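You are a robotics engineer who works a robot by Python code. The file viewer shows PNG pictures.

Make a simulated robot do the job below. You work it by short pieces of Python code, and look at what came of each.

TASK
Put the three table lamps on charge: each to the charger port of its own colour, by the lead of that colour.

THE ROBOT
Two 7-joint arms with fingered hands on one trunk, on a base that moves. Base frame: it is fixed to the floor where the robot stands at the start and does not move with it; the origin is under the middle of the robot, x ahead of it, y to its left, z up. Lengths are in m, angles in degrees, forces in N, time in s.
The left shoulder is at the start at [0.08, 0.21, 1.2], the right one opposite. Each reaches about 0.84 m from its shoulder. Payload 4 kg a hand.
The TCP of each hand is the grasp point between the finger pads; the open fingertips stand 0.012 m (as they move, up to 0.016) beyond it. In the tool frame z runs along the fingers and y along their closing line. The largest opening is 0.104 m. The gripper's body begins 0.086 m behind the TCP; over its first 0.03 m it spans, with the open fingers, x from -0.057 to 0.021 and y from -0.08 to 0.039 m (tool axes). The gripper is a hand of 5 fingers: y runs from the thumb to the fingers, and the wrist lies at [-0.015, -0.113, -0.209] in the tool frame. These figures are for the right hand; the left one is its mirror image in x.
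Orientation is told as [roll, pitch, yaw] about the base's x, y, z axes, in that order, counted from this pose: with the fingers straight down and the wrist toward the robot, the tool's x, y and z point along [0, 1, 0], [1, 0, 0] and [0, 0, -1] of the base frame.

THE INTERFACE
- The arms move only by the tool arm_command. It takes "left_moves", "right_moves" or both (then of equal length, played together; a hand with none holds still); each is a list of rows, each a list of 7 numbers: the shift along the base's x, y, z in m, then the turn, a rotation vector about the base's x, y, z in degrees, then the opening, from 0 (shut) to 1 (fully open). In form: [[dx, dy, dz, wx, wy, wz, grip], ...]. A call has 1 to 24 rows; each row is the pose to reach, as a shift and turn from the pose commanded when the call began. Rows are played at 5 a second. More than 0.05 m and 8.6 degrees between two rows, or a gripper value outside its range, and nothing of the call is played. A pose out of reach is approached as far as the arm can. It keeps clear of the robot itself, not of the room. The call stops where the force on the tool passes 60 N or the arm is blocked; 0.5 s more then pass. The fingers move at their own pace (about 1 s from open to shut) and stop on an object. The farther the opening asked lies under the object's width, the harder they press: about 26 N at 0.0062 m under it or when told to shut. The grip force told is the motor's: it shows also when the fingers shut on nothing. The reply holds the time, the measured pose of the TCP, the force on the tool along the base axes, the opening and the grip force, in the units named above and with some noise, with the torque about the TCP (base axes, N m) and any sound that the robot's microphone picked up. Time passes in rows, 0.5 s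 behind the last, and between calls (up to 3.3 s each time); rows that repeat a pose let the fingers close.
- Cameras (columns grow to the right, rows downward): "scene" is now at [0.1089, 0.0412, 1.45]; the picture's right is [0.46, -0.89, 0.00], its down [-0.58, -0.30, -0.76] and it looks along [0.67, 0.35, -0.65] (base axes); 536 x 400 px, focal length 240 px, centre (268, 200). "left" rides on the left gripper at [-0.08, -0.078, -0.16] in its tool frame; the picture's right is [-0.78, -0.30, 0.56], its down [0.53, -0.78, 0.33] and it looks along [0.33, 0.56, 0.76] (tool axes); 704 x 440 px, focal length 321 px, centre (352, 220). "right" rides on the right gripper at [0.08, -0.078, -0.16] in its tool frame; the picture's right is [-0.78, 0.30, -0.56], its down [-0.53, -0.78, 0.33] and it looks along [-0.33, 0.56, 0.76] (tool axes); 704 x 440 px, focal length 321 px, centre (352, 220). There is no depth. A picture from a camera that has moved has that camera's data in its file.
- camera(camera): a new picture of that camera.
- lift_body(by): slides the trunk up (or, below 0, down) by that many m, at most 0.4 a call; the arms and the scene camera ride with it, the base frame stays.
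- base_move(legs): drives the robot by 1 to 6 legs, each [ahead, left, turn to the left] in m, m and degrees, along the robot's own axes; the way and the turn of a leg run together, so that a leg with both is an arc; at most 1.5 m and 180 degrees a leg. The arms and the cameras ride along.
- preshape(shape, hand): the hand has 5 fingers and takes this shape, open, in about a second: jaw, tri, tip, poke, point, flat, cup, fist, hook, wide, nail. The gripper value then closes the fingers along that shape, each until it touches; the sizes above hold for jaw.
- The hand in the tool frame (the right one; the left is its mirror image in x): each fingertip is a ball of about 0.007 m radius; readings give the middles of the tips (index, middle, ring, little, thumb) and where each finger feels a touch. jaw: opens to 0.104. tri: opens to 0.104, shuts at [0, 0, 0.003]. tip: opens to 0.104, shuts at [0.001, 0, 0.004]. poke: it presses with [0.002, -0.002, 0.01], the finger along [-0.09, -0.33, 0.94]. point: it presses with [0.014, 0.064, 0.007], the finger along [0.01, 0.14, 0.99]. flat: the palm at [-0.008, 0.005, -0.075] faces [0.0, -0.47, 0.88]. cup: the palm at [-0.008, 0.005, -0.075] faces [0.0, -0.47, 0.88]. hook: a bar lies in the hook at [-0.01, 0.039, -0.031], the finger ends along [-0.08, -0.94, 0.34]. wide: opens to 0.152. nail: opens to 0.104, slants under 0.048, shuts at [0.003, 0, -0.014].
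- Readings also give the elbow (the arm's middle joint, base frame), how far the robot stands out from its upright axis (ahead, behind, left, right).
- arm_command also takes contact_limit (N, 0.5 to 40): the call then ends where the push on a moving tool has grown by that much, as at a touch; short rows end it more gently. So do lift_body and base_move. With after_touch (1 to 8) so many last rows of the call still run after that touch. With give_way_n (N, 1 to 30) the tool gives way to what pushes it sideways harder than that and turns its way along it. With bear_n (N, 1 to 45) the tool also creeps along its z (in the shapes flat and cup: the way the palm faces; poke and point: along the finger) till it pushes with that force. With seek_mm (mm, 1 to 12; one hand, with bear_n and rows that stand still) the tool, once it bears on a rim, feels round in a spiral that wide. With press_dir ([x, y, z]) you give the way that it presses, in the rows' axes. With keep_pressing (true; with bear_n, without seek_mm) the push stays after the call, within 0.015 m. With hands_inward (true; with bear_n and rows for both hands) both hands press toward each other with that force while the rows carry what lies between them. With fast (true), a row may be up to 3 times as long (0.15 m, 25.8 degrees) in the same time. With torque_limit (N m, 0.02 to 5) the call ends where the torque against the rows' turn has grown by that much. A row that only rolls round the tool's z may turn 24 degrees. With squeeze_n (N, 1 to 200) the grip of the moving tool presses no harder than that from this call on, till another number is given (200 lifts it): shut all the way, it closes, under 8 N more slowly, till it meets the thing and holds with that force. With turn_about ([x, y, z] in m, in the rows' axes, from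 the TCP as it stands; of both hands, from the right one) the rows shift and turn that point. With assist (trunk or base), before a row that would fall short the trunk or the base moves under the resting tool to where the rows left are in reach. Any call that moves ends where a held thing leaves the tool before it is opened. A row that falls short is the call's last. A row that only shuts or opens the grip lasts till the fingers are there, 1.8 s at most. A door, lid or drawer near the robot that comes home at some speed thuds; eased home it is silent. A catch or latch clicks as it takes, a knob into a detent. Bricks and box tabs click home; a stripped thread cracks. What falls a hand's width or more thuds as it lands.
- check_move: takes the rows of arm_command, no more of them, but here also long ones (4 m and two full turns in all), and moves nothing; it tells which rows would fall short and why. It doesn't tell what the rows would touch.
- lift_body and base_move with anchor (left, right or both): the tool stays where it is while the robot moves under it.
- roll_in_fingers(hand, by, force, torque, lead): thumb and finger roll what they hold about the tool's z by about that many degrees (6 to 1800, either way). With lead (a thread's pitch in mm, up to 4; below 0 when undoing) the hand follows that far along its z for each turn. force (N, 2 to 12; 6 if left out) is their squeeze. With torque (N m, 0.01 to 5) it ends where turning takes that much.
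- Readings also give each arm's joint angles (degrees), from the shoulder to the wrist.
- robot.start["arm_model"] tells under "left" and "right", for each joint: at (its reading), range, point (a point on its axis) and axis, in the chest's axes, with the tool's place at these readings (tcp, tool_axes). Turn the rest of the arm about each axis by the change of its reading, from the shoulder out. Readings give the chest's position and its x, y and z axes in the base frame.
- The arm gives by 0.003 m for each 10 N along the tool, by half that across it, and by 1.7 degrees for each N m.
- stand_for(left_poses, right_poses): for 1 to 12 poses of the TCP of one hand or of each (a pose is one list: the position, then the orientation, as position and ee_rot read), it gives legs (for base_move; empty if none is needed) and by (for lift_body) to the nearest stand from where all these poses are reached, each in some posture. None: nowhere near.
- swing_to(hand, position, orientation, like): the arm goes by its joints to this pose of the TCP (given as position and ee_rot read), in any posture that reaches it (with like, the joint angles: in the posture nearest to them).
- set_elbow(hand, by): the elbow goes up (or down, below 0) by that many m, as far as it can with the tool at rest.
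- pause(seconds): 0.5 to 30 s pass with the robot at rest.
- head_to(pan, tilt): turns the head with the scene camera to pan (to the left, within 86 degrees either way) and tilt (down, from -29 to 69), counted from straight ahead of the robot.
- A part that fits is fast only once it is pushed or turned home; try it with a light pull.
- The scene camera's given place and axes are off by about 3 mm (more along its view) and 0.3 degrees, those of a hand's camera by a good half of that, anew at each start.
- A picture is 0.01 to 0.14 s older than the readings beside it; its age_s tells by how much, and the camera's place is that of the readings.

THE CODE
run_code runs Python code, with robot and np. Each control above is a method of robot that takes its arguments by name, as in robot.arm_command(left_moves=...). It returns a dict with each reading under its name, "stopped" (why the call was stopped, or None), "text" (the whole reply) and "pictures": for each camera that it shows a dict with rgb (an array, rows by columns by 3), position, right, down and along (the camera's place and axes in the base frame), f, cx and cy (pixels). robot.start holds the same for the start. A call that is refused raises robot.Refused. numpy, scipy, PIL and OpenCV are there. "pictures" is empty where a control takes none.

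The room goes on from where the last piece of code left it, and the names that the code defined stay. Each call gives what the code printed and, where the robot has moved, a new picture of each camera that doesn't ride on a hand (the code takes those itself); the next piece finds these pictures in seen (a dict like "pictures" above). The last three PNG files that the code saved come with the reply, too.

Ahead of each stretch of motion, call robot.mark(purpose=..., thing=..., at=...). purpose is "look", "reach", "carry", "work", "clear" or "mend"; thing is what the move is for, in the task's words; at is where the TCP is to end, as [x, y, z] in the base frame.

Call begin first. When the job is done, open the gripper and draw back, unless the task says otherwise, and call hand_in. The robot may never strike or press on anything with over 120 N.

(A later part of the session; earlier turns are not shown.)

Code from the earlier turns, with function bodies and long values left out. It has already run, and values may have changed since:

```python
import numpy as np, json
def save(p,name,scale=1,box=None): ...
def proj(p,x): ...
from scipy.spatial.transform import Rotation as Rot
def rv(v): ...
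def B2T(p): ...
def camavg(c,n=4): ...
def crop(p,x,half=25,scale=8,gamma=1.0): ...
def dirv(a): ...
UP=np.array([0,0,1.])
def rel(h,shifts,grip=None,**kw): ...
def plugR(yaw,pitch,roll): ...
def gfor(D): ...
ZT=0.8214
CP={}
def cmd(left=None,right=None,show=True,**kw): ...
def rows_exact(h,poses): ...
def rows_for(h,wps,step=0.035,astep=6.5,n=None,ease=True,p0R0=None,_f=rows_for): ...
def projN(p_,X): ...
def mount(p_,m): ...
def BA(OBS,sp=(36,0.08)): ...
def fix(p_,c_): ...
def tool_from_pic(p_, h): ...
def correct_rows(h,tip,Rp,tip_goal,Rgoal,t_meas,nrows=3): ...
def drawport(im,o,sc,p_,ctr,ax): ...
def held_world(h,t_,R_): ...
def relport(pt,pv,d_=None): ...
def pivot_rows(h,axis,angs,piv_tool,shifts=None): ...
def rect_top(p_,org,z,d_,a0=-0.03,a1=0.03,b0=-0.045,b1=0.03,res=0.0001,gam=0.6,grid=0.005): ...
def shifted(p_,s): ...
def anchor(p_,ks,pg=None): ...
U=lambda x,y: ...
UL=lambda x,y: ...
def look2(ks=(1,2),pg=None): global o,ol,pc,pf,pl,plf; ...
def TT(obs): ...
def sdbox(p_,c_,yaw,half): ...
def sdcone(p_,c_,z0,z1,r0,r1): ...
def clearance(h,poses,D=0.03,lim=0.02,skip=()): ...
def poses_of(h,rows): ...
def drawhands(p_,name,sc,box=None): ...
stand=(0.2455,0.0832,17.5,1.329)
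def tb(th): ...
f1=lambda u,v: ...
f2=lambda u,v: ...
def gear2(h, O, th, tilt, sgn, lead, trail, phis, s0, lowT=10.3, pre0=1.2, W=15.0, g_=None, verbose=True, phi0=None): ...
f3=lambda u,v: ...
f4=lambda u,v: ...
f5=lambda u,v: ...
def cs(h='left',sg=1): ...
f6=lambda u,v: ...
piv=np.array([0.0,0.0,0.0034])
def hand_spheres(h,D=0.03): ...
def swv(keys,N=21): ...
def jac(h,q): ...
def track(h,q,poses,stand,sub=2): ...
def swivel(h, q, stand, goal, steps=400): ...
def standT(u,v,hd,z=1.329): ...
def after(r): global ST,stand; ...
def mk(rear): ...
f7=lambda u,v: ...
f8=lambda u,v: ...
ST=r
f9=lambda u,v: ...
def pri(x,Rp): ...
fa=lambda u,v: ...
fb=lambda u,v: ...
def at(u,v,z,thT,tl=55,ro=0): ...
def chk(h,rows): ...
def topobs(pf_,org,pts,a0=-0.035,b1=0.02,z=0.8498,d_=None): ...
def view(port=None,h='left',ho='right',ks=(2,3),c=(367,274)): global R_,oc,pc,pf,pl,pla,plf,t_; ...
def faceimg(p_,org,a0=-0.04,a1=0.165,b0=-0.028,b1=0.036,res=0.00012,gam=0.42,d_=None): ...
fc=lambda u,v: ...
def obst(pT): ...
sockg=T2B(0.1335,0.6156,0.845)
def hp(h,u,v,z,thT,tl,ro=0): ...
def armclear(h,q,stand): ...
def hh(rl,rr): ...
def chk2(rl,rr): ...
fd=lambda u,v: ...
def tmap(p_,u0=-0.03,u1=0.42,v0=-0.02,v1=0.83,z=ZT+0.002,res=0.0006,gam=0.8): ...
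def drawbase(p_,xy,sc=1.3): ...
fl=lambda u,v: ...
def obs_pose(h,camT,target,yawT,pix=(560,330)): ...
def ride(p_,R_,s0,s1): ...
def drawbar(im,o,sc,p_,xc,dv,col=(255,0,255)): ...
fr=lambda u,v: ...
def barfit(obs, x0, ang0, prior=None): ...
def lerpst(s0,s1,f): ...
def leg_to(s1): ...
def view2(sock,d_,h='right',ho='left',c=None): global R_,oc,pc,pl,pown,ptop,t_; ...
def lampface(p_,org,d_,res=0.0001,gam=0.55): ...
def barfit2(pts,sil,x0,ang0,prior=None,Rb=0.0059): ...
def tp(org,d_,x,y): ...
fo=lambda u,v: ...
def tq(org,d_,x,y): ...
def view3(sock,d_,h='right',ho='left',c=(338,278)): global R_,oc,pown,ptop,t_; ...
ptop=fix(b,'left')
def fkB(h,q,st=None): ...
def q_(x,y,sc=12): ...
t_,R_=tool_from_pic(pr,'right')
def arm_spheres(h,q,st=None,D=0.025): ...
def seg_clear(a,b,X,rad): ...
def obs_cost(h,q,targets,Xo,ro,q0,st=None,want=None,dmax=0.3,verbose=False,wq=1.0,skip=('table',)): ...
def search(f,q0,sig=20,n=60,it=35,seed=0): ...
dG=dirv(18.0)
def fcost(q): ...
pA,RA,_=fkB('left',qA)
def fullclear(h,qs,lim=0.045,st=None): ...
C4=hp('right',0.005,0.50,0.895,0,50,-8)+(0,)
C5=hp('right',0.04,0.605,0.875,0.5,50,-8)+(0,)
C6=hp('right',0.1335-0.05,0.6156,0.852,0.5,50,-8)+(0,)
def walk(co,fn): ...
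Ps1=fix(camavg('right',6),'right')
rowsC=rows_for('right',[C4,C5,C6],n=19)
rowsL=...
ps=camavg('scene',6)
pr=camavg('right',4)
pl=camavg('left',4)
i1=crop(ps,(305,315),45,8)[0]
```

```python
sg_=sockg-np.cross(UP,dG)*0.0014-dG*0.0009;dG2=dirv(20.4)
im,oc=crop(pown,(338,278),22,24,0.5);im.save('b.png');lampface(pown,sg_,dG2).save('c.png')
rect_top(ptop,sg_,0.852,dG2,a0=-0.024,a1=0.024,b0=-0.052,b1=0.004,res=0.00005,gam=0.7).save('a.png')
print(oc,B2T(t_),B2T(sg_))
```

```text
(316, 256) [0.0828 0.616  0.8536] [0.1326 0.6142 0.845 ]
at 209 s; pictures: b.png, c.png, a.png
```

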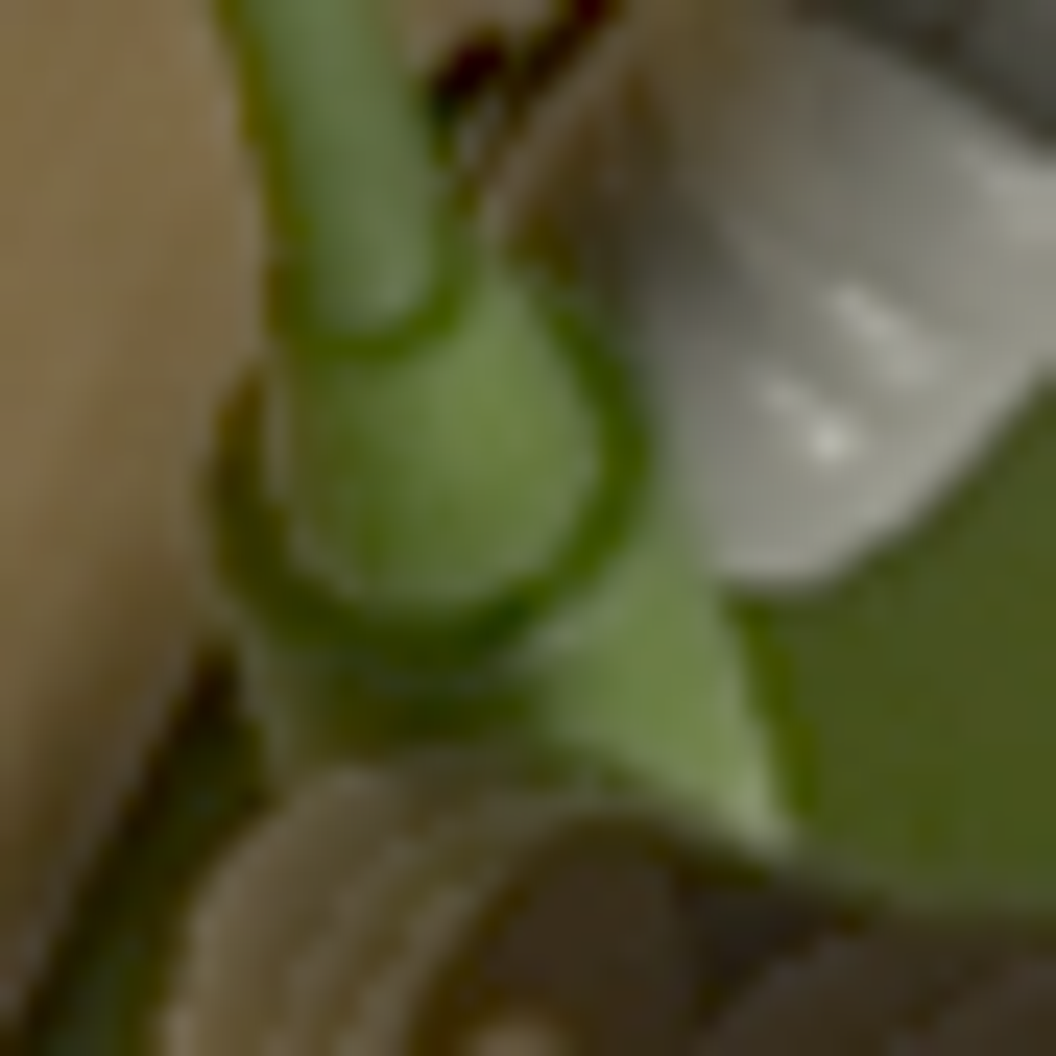

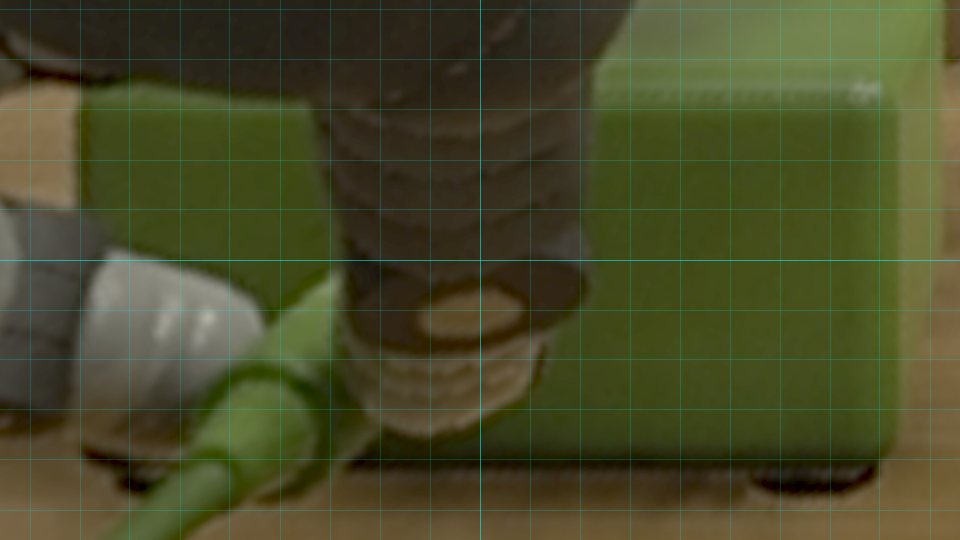

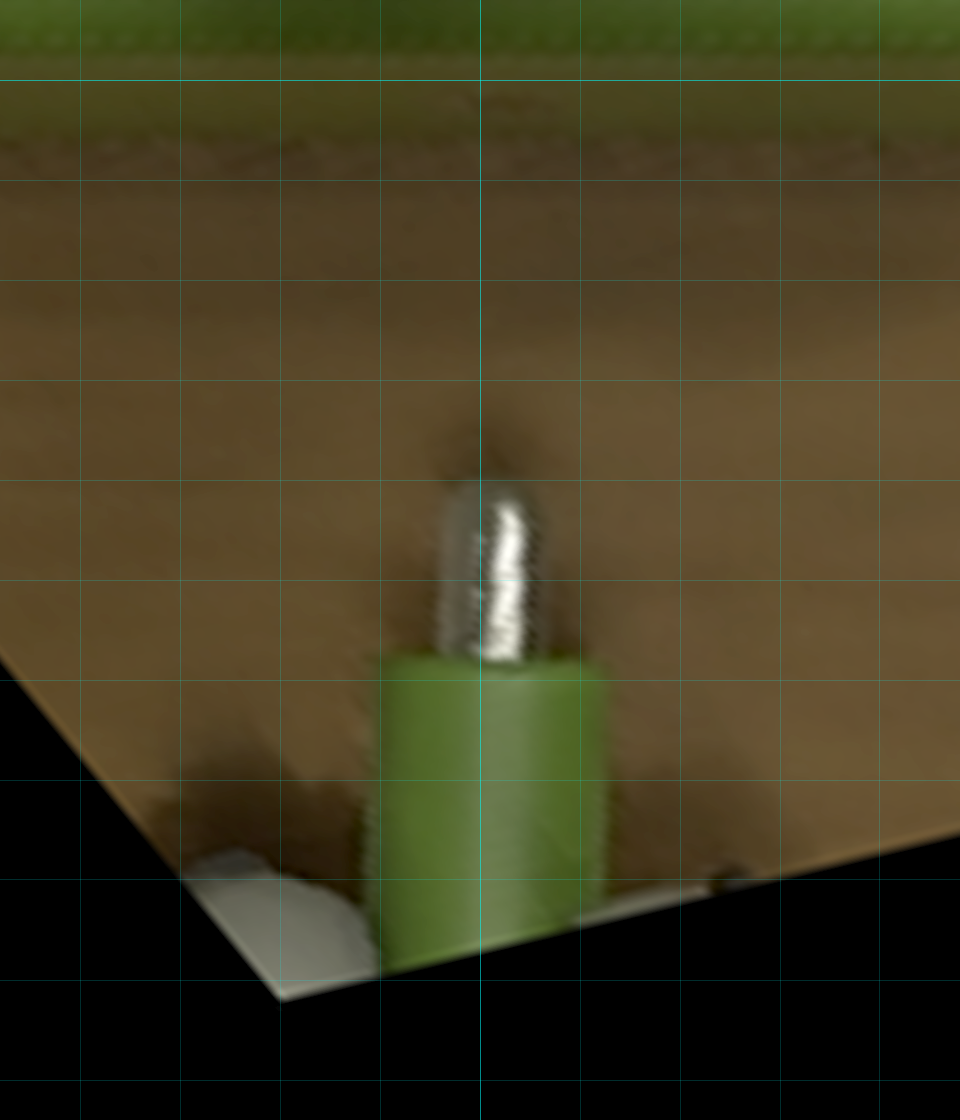

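```python
def tq2(org,z,d_,x,y,a0=-0.024,b1=0.004,res=5e-5): return tuple(proj(ptop,np.r_[org[:2],z]-np.cross(UP,d_)*(a0+x*res)+d_*(b1-y*res)))
T_=lambda x,y:tq2(sg_,0.852,dG2,x,y)
O_=lambda x,y:(oc[0]+x/24,oc[1]+y/24)
xb,ab,res=barfit2([(pown,-0.0143,O_(428,475)),(pown,-0.0223,O_(370,275)),(ptop,0.0143,T_(491,660)),(ptop,0.0226,T_(495,487))],
  [(pown,O_(225,590)),(pown,O_(275,770)),(pown,O_(690,510)),(pown,O_(785,830)),(ptop,T_(372,700)),(ptop,T_(610,700)),(ptop,T_(365,880)),(ptop,T_(606,870))],t_,[18,0])
dv=plugR(ab[0],ab[1],0)[:,0];tip=xb+dv*0.0226;nG=np.cross(UP,dG2)
print(ab,res,'tip along/left/up',((tip-sg_)@dG2*1e3).round(1),((tip-sg_)@nG*1e3).round(1),((tip[2]-sg_[2])*1e3).round(1))
print('in tool',R_.T@(xb-t_),R_.T@dv)
im,oc=crop(pown,(338,278),22,24,0.5);drawbar(im,oc,24,pown,xb,dv).save('b.png')
```

```text
[17.91175602  2.32945387] [-0.1 -0.8  0.   0.7 -0.4  0.3  0.1 -0.6 -0.5  0.3 -0.3 -0.1 -0.   0.1  0.   0.2] tip along/left/up -20.4 -0.2 3.3
in tool [ 0.00062157 -0.00232807  0.00946849] [-0.67664675 -0.00221469  0.73630447]
at 209 s; pictures: b.png
```

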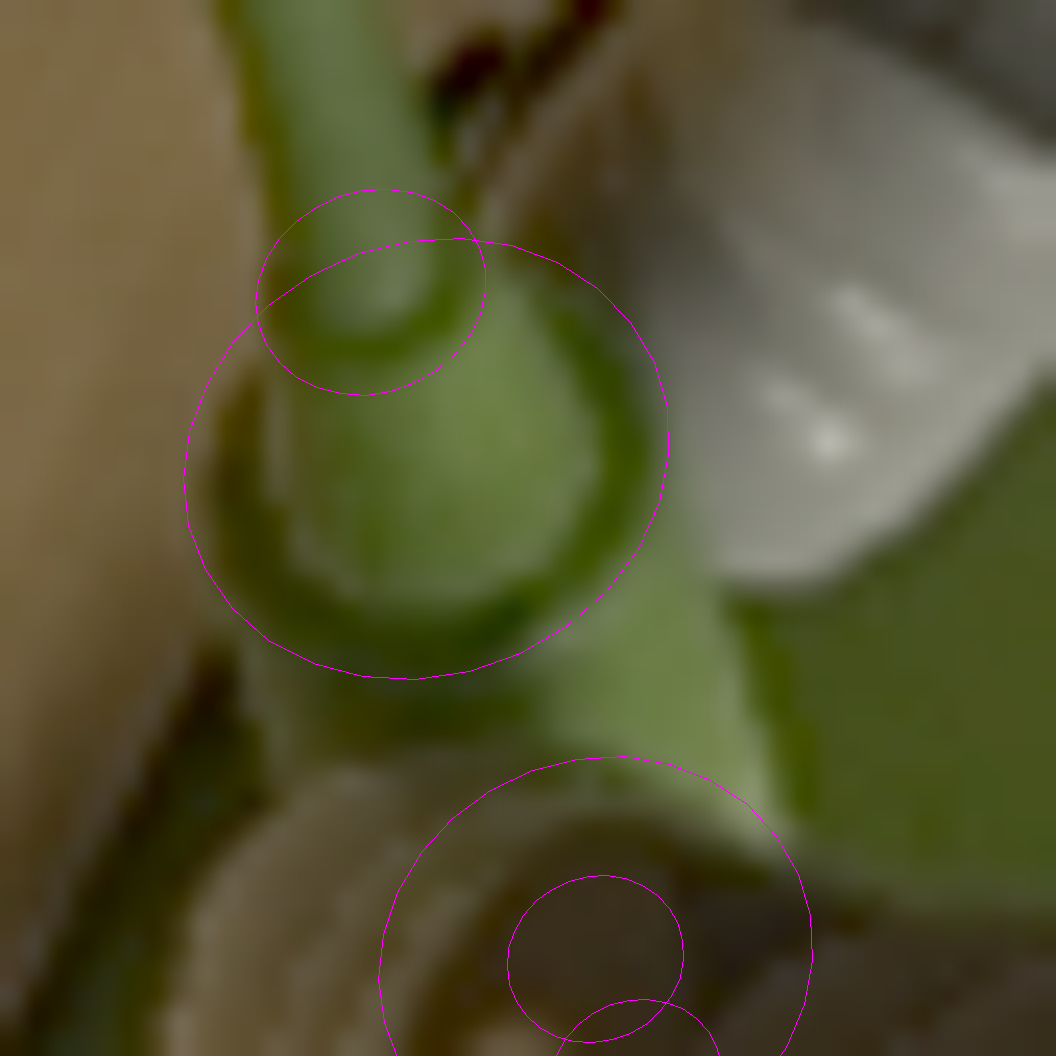

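```python
sgo=sg_.copy();sgo[2]=0.8446
rows=correct_rows('right',tip,plugR(ab[0],ab[1],0),sgo-dG2*0.003,plugR(20.4,0,0),t_,4)
far=rows+[list(np.array(rows[-1][:3])+dG2*0.016)+rows[-1][3:]]
print(chk('right',far),track('right',ST['right_joint angles'],poses_of('right',far),stand)[-2:],clearance('right',poses_of('right',far),0.023,0.04))
robot.mark(purpose='carry',thing='green lead, round plug',at=list(map(float,CP['right'][0]+rows[-1][:3])))
r=cmd(right=rows)
```

```text
every row is in reach [(array([  95.,  -44., -112.,   44.,  -71.,  -21.,  -35.]), array([-0.208,  0.282,  1.105]), 0.0), (array([  98.,  -45., -112.,   42.,  -70.,  -20.,  -37.]), array([-0.197,  0.288,  1.108]), 0.0)] {'green base': (0.008, 'ttip', 4), 'red shade': (0.019, 'wrist', 4), 'red base': (0.037, 'thenar', 3), 'table': (0.025, 'iDIP', 3)}
t 209.9 stopped: None {}
  right [0.5925, 0.5515, 0.851] [-47.6, 7.9, 110.4] F [0.0, -0.4, 0.2] T [0.0, -0.02, -0.02] w 0.0057 gf 4.4
     q [95.4, -44.1, -112.6, 42.4, -74.4, -21.0, -30.4] elbowT [-0.204  0.278  1.111] tips [0.0012, 0.0086, 0.0043] [0.0012, -0.0115, 0.0028]
   >> right_touch: [[0.0028, 0.0041, 0.005], -, -, -, [0.0019, -0.0068, 0.0054]]
   >> right joints allow a turn about the tool's z of: [0.0, 0.0]
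at 210 s; pictures: scene
```

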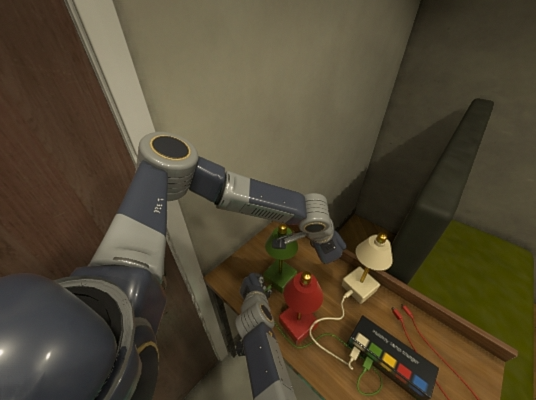

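```python
view3(sg_,dG2)
```

```text
(316, 256)
at 210 s; pictures: a.png, b.png, c.png
```

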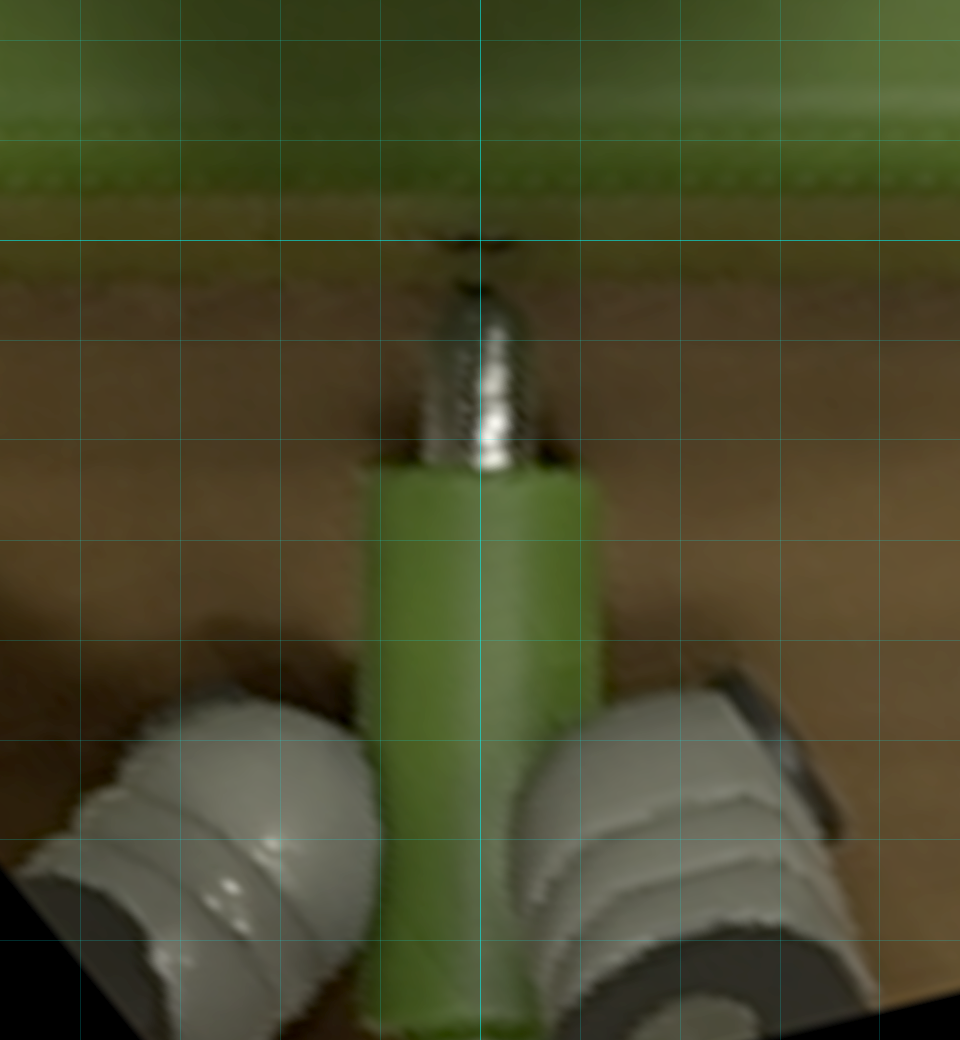

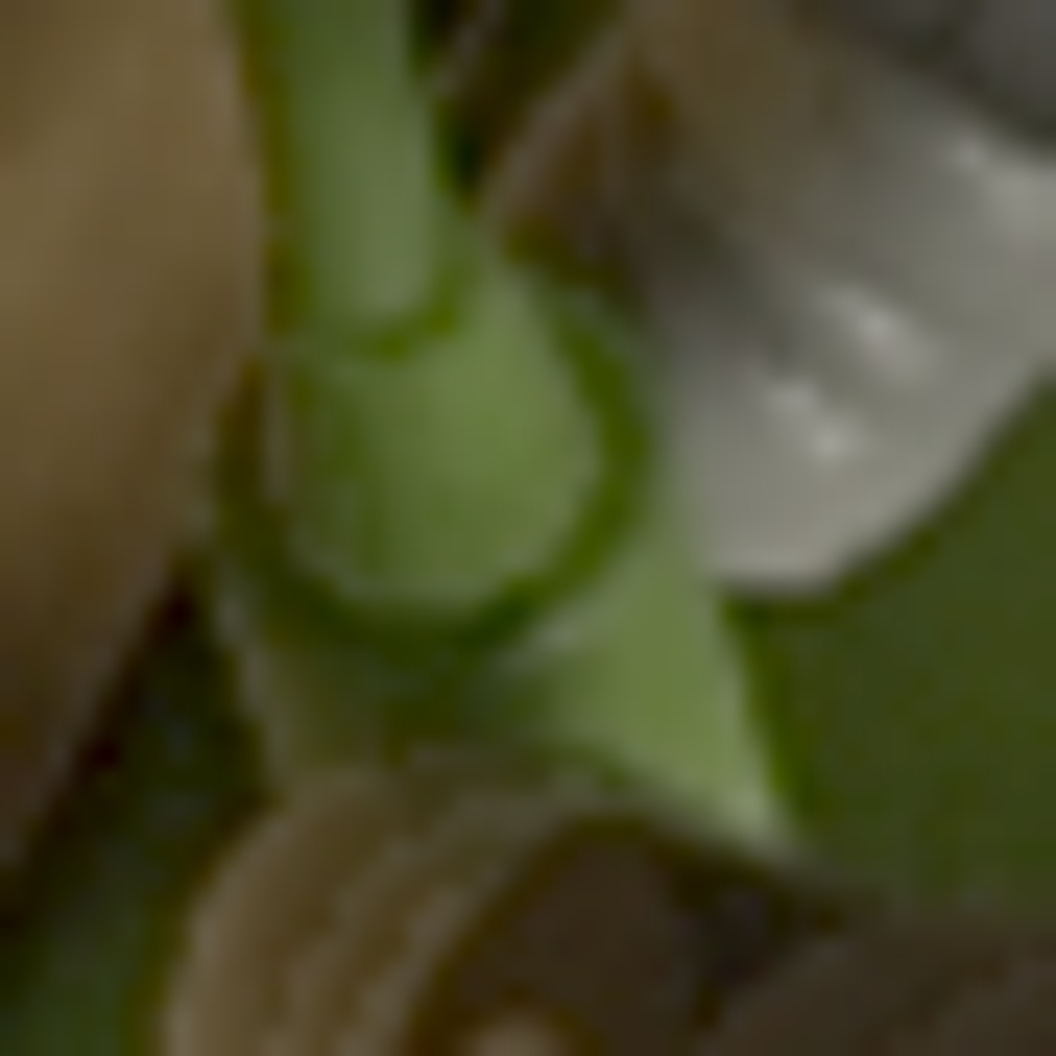

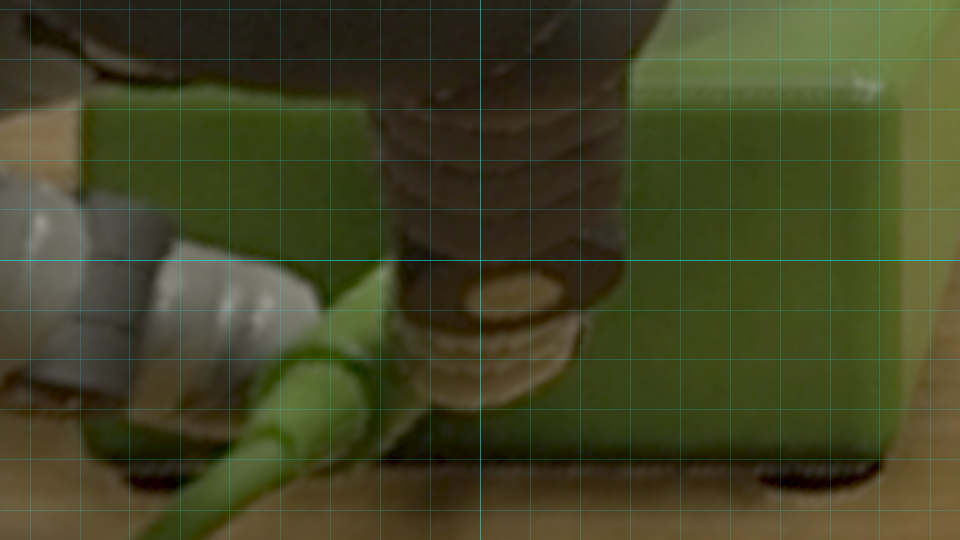

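```python
T_=lambda x,y:tq(sg_,dG2,x,y)
for sh in (0,0.0012):
    po=shifted(pown,nG*sh)
    xb,ab,res=barfit2([(po,-0.0143,O_(430,472)),(po,-0.0223,O_(372,270)),(ptop,0.0143,T_(483,467)),(ptop,0.0226,T_(478,293)),(ptop,-0.0143,T_(478,1030))],
  [(po,O_(222,590)),(po,O_(272,770)),(po,O_(690,510)),(po,O_(785,830)),(ptop,T_(361,500)),(ptop,T_(603,500)),(ptop,T_(357,690)),(ptop,T_(604,680))],t_,[18,0])
    dv=plugR(ab[0],ab[1],0)[:,0];tip=xb+dv*0.0226
    print(ab,res,'tip along/left/up',((tip-sgo)@dG2*1e3).round(1),((tip-sgo)@nG*1e3).round(1),((tip[2]-sgo[2])*1e3).round(1))
```

```text
[19.89936385  0.24638398] [-0.2 -0.7 -0.1  0.8 -0.2  0.5 -0.3 -0.3  0.3 -0.3 -0.4  0.3 -0.2  0.  -0.1  0.1  0.1  0.3] tip along/left/up -2.8 -0.2 0.6
[18.11201854  2.5112759 ] [-0.3  0.2 -0.4  1.2 -0.2  0.6 -0.7 -0.2  1.8 -0.1 -0.7  0.  -0.  -0.1 -0.2  0.2 -0.3  0.6] tip along/left/up -2.9 -0.7 2.3
at 210 s; pictures: none, as the robot has not moved
```

```python
robot.mark(purpose='work',thing='green lead plug into the green lamp',at=list(map(float,CP['right'][0]+dG2*0.012)))
c0=nG*0.0004-UP*0.0004
r=rel('right',[c0+dG2*s for s in (0.001,0.0025,0.004,0.0055,0.007,0.008)],contact_limit=3.5,squeeze_n=9)
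```

```text
t 212.0 stopped: stopped in row 6 (right hand): the force on the tool changed by as much as was asked; the commanded pose now lies on the row's line, as far along as the tool got {}
  right [0.5979, 0.5561, 0.8515] [-47.6, 8.0, 110.4] F [-0.9, -0.5, 0.5] T [0.0, 0.0, -0.02] w 0.0047 gf 9.2
     q [96.9, -44.6, -112.7, 41.4, -74.5, -20.5, -31.1] elbowT [-0.201  0.286  1.112] tips [0.0009, 0.0082, 0.0039] [0.0011, -0.0115, 0.0029]
   >> right_touch: [[0.002, 0.005, 0.0048], -, -, -, [0.0031, -0.0058, 0.0047]]
   >> right joints allow a turn about the tool's z of: [0.0, 0.0]
   >> stopped in row 6 (right hand): the force on the tool changed by as much as was asked; the commanded pose now lies on the row's line, as far along as the tool got
at 212 s; pictures: scene
```

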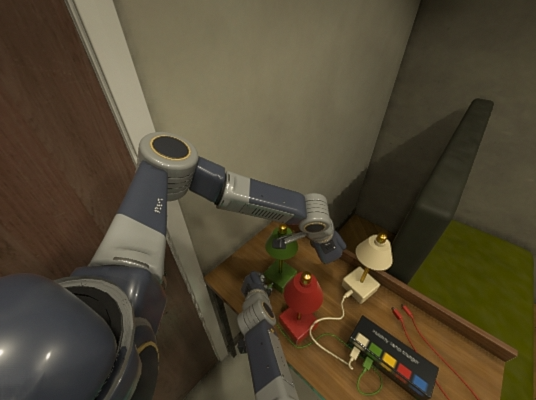

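```python
view3(sg_,dG2)
```

```text
(316, 256)
at 212 s; pictures: a.png, b.png, c.png
```

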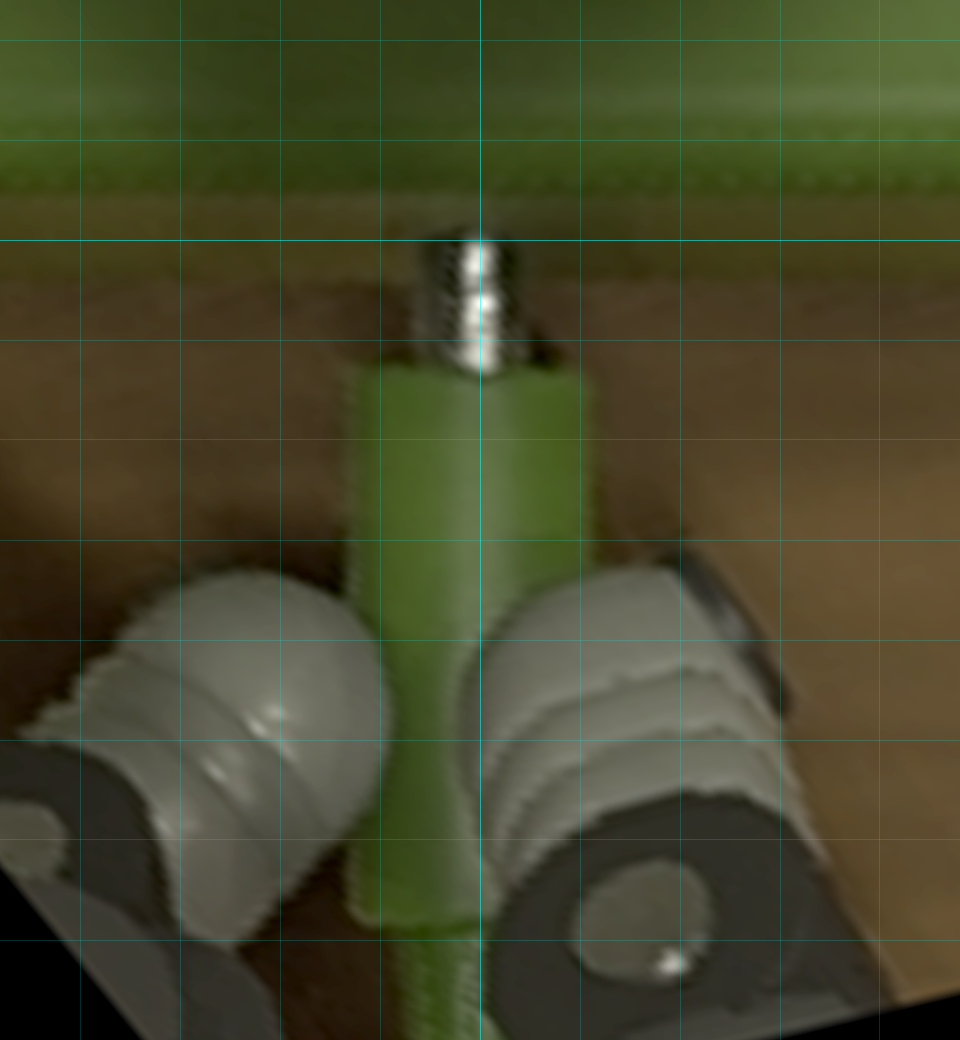

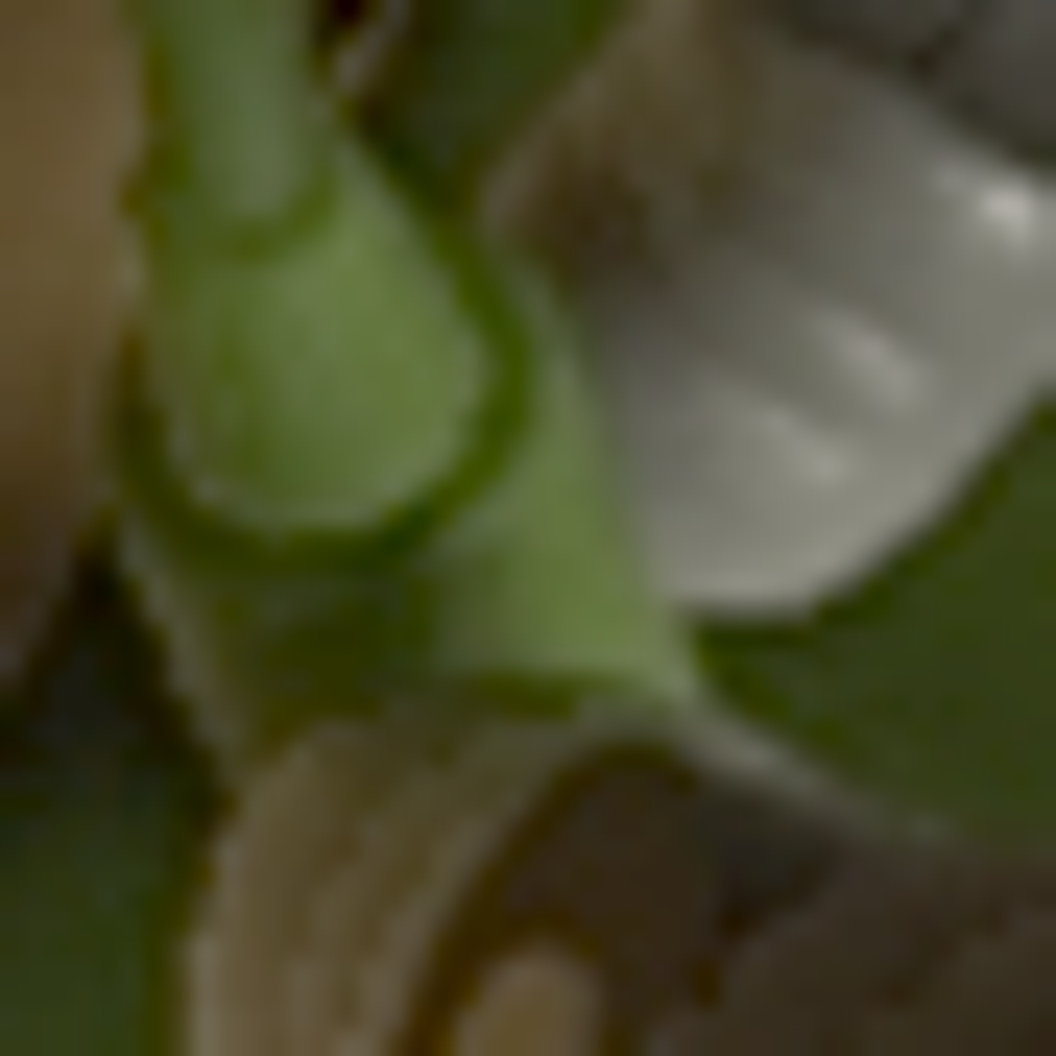

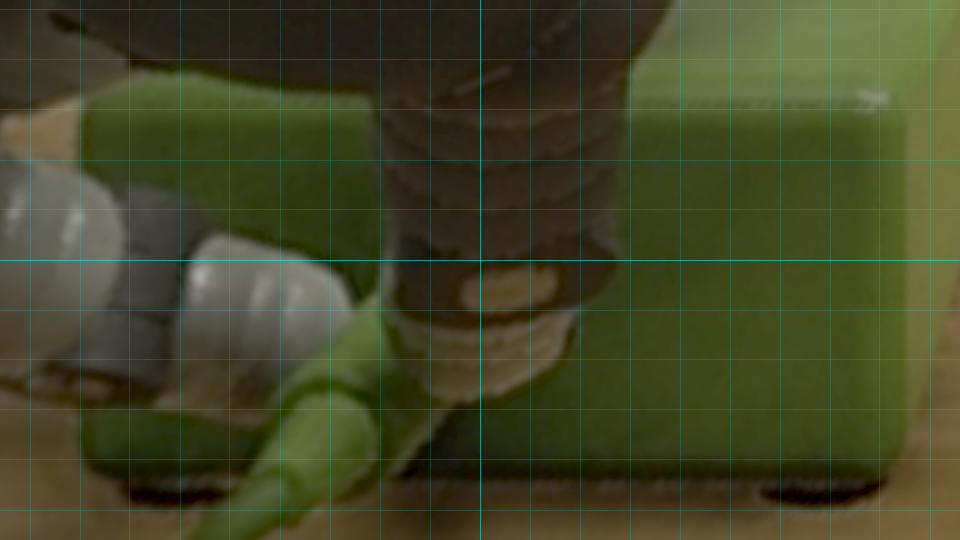

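```python
for dz in (0,0.0012):
    po=shifted(pown,UP*dz)
    xb,ab,res=barfit2([(po,-0.0143,O_(322,378)),(po,-0.0223,O_(248,170)),(ptop,0.0143,T_(473,367)),(ptop,-0.0143,T_(470,925))],
  [(po,O_(118,520)),(po,O_(225,760)),(po,O_(570,300)),(po,O_(690,650)),(ptop,T_(350,400)),(ptop,T_(594,400)),(ptop,T_(347,580)),(ptop,T_(597,560)),(ptop,T_(348,890))],t_,[18,0])
    dv=plugR(ab[0],ab[1],0)[:,0];tip=xb+dv*0.0226
    print(ab,res,'tip along/left/up',((tip-sgo)@dG2*1e3).round(1),((tip-sgo)@nG*1e3).round(1),((tip[2]-sgo[2])*1e3).round(1))
    for k in (0,4):
        X=t_+UP*dz+R_@np.array(ST['right_fingertips'][k])-xb;print('  ball along/left/up',(X@dv*1e3).round(1),(X@nG*1e3).round(1),(X@np.cross(dv,nG)*1e3).round(1))
print(t_,CP['right'][0])
im,oc=crop(pown,(338,278),22,24,0.5);drawbar(im,oc,24,po,xb,dv).save('b.png')
```

```text
[18.85283247  4.33386725] [-0.  -0.5 -0.1  0.7 -0.4  0.4  0.5 -0.3  0.2  0.4  0.5  0.1  0.2  0.1  0.3  0.4  0. ] tip along/left/up 2.4 0.5 -1.1
  ball along/left/up -4.8 9.8 5.2
  ball along/left/up -4.9 -9.7 8.5
[18.50489361  4.89592801] [-0.  -0.4 -0.2  0.8 -0.5  0.5  0.8 -0.3  0.1  0.4  0.5  0.   0.2  0.1  0.2  0.4 -0.1] tip along/left/up 2.3 0.1 0.5
  ball along/left/up -4.7 10.0 5.0
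  ball along/left/up -4.7 -9.4 8.3
[0.59707214 0.55611048 0.85096821] [0.5979 0.5561 0.8515]
at 212 s; pictures: b.png
```

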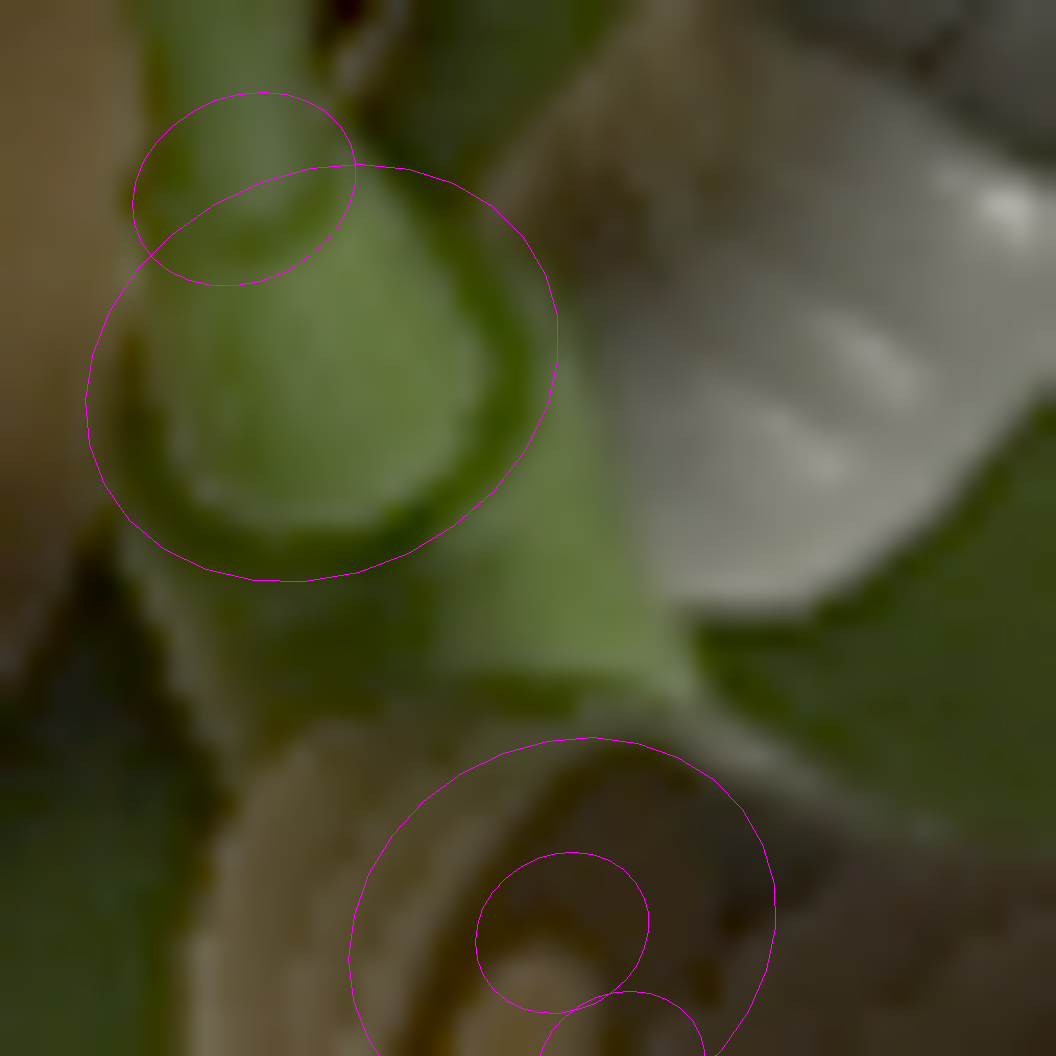

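```python
mid=B2T(CP['right'][0]+CP['right'][1]@piv);print(mid)
for tl,rl in ((48,-8),(50,0),(53,0),(53,1.5),(56,1.5)):
    Pq=hp('right',mid[0]-0.009,mid[1],ZT+0.007,2.9,tl,rl);Pj=hp('right',mid[0]+0.011,mid[1],0.845,2.9,tl,rl);Pk_=hp('right',mid[0]+0.011,mid[1],0.845,2.9,tl,rl-8)
    print(tl,rl,clearance('right',[Pq],0.03,0.035),'|',clearance('right',[Pj],0.021,0.035),'|',clearance('right',[Pk_],0.021,0.035))
    print('   ',track('right',ST['right_joint angles'],[Pq,Pj],stand))
```

```text
[0.1085 0.6155 0.8492]
48 -8 {'green base': (0.025, 'ttip', 0), 'red base': (0.027, 'thenar', 0), 'table': (0.004, 'iDIP', 0)} | {'green base': (0.005, 'ttip', 0), 'red shade': (0.017, 'wrist', 0), 'red base': (0.034, 'thenar', 0), 'table': (0.021, 'iDIP', 0)} | {'green base': (0.005, 'ttip', 0), 'red shade': (0.03, 'wrist', 0), 'table': (0.018, 'iDIP', 0)}
    [(array([  98.,  -43., -115.,   38.,  -82.,  -20.,  -22.]), array([-0.197,  0.28 ,  1.101]), 0.0002), (array([  99.,  -45., -112.,   40.,  -74.,  -20.,  -34.]), array([-0.194,  0.289,  1.108]), 0.0)]
50 0 {'green base': (0.025, 'ttip', 0), 'red base': (0.019, 'thenar', 0), 'table': (0.006, 'iDIP', 0)} | {'green base': (0.005, 'ttip', 0), 'red shade': (0.014, 'wrist', 0), 'red base': (0.024, 'thenar', 0), 'table': (0.023, 'iDIP', 0)} | {'green base': (0.005, 'ttip', 0), 'red shade': (0.02, 'wrist', 0), 'red base': (0.033, 'thenar', 0), 'table': (0.02, 'iDIP', 0)}
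    [(array([  96.,  -38., -119.,   41.,  -91.,  -13.,   -3.]), array([-0.198,  0.256,  1.082]), 0.0001), (array([  96.,  -40., -113.,   44.,  -77.,  -11.,  -23.]), array([-0.2  ,  0.268,  1.091]), 0.0001)]
53 0 {'green base': (0.025, 'ttip', 0), 'red base': (0.02, 'thenar', 0), 'table': (0.006, 'iDIP', 0)} | {'green base': (0.005, 'ttip', 0), 'red shade': (0.023, 'wrist', 0), 'red base': (0.022, 'thenar', 0), 'table': (0.022, 'iDIP', 0)} | {'green base': (0.005, 'ttip', 0), 'red shade': (0.027, 'wrist', 0), 'red base': (0.031, 'thenar', 0), 'table': (0.02, 'iDIP', 0)}
    [(array([  98.,  -36., -126.,   39.,  -98.,  -16.,    9.]), array([-0.194,  0.252,  1.078]), 0.0047), (array([  98.,  -38., -120.,   42.,  -92.,  -13.,   -4.]), array([-0.194,  0.258,  1.082]), 0.0001)]
53 1.5 {'green base': (0.025, 'ttip', 0), 'red base': (0.018, 'thenar', 0), 'table': (0.006, 'iDIP', 0)} | {'green base': (0.005, 'ttip', 0), 'red shade': (0.023, 'wrist', 0), 'red base': (0.021, 'thenar', 0), 'table': (0.023, 'iDIP', 0)} | {'green base': (0.005, 'ttip', 0), 'red shade': (0.026, 'wrist', 0), 'red base': (0.029, 'thenar', 0), 'table': (0.02, 'iDIP', 0)}
    [(array([  97.,  -36., -125.,   40.,  -98.,  -15.,    9.]), array([-0.195,  0.251,  1.078]), 0.0075), (array([  98.,  -37., -121.,   43.,  -94.,  -12.,    1.]), array([-0.192,  0.253,  1.079]), 0.0002)]
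56 1.5 {'green base': (0.025, 'ttip', 0), 'red base': (0.019, 'thenar', 0), 'table': (0.006, 'iDIP', 0)} | {'green base': (0.005, 'ttip', 0), 'red shade': (0.032, 'wrist', 0), 'red base': (0.019, 'thenar', 0), 'table': (0.022, 'iDIP', 0)} | {'green base': (0.005, 'ttip', 0), 'red shade': (0.033, 'wrist', 0), 'red base': (0.027, 'thenar', 0), 'table': (0.019, 'iDIP', 0)}
    [(array([  98.,  -36., -127.,   39.,  -99.,  -17.,    9.]), array([-0.194,  0.252,  1.079]), 0.0155), (array([ 100.,  -35., -130.,   41., -103.,  -16.,   15.]), array([-0.182,  0.243,  1.071]), 0.0)]
at 212 s; pictures: none, as the robot has not moved
```

```python
A1=(CP['right'][0]-dG2*0.007-UP*0.001,CP['right'][1],0)
A2=hp('right',mid[0]-0.010,mid[1]-0.0005,ZT+0.019,2.9,49,-2)+(0,)
A3=hp('right',mid[0]-0.010,mid[1]-0.0005,ZT+0.0135,2.9,49,1)+(0,)
A4=hp('right',mid[0]-0.010,mid[1]-0.0005,ZT+0.006,2.9,52,1)+(gfor(0.031),)
rows=rows_exact('right',[(CP['right'][0]-dG2*0.003,CP['right'][1],0),A1,hp('right',mid[0]-0.0095,mid[1],ZT+0.024,2.9,48,-5)+(0,),A2,A3])
print(chk('right',rows+rows_exact('right',[A4])))
robot.mark(purpose='mend',thing='green lead, round plug (grip it anew on the table)',at=list(map(float,A4[0])))
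r=cmd(right=rows,squeeze_n=4)
```

```text
every row is in reach
t 213.1 stopped: stopped in row 4 (right hand): the held thing left the tool; the commanded pose is now the measured one {}
  right [0.5894, 0.5525, 0.8491] [-47.6, 6.5, 110.8] F [0.3, -0.2, 0.3] T [0.02, 0.0, -0.01] w 0.0 gf 3.0
     q [94.6, -43.3, -111.5, 43.1, -73.8, -18.8, -30.6] elbowT [-0.21   0.276  1.11 ] tips [0.0008, 0.0051, 0.0042] [0.0009, -0.0079, 0.0035]
   >> right joints allow a turn about the tool's z of: [0.0, 0.0]
   >> stopped in row 4 (right hand): the held thing left the tool; the commanded pose is now the measured one
at 213 s; pictures: scene
```

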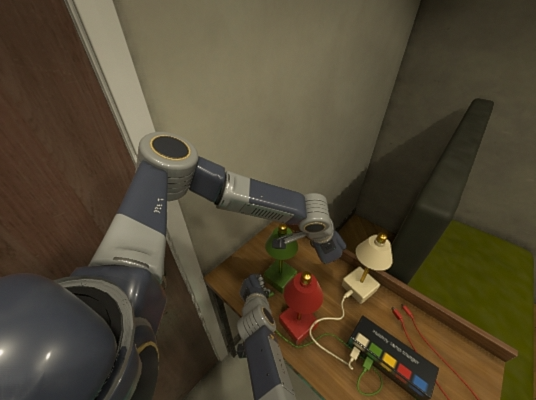

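```python
view3(sg_,dG2)
rect_top(ptop,sg_,ZT+0.006,dG2,a0=-0.024,a1=0.024,b0=-0.052,b1=0.004,res=0.00005,gam=0.7).save('a.png')
print([B2T(t_+R_@np.array(ST['right_fingertips'][k])).round(4) for k in (0,4)])
```

```text
(316, 256)
[array([0.1005, 0.6199, 0.8447]), array([0.1006, 0.607 , 0.8465])]
at 213 s; pictures: b.png, c.png, a.png
```

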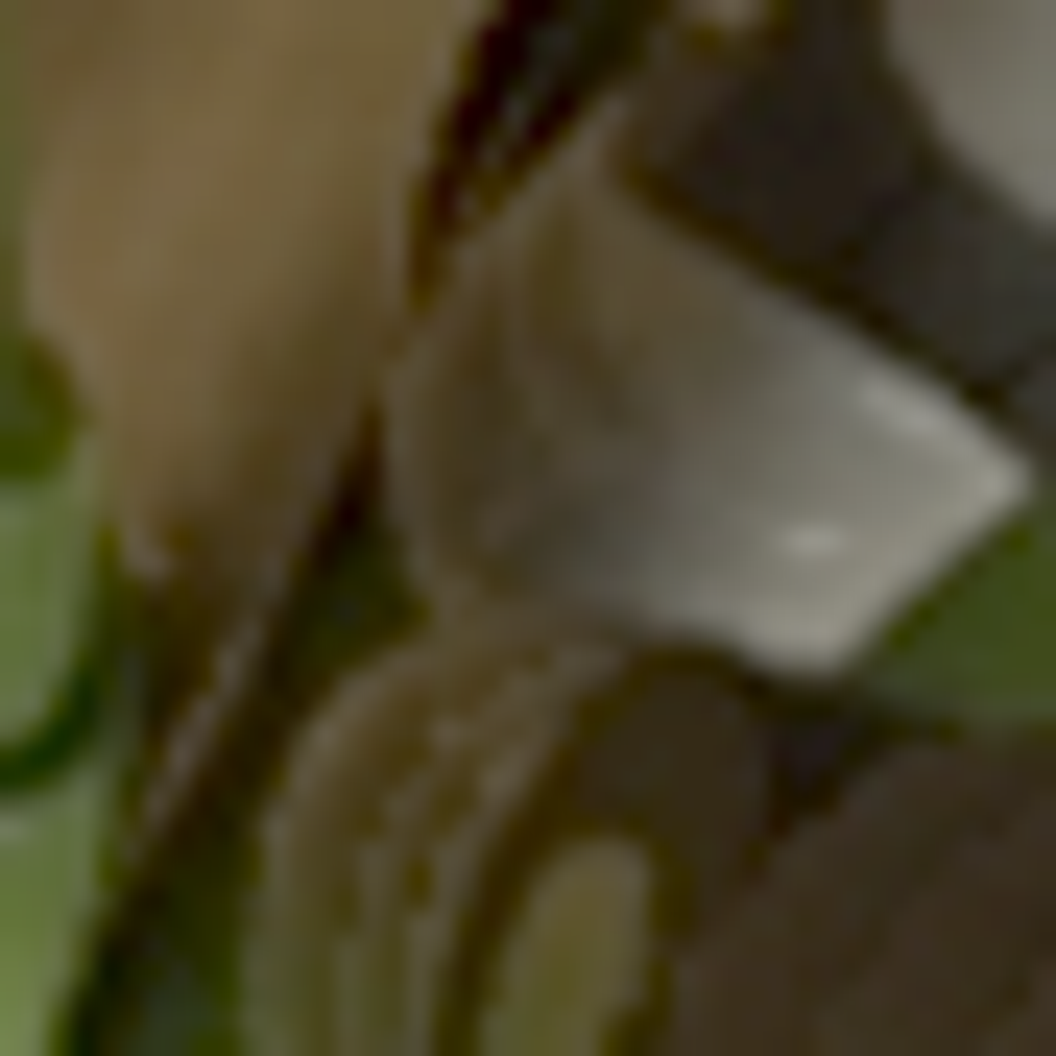

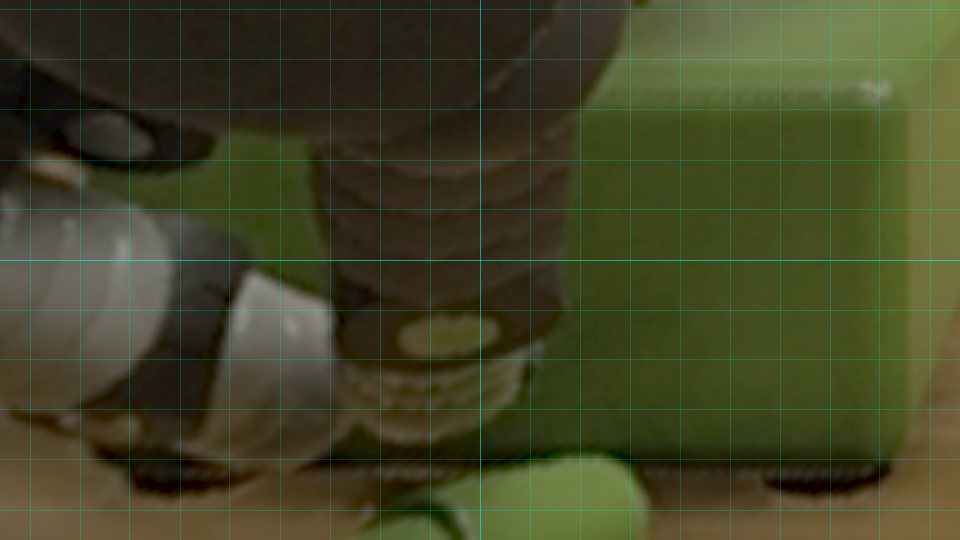

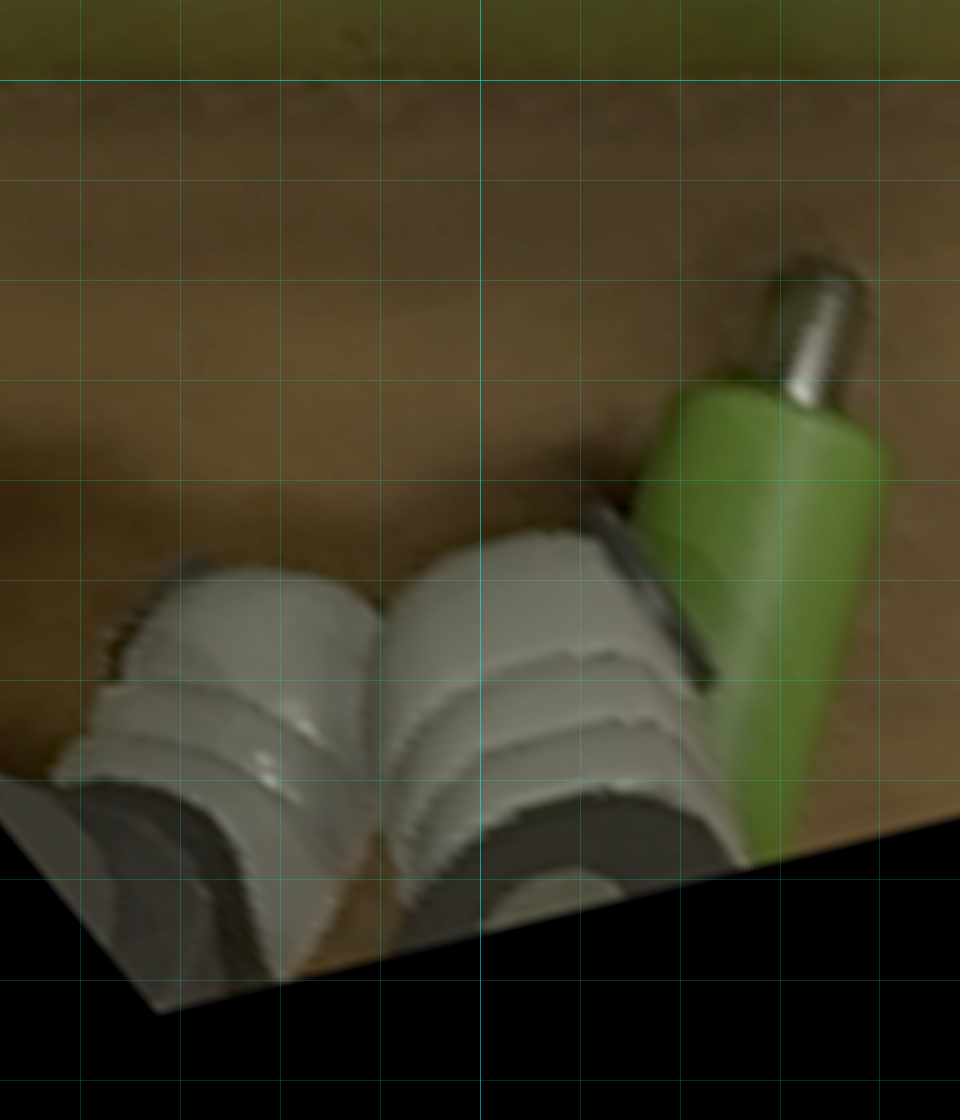

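```python
T_=lambda x,y:tq2(sg_,ZT+0.006,dG2,x,y)
im,oc=crop(pown,(312,285),26,20,0.5);im.save('b.png');print(oc)
save(pown,'a.png',2)
```

```text
(286, 259)
at 213 s; pictures: b.png, a.png
```

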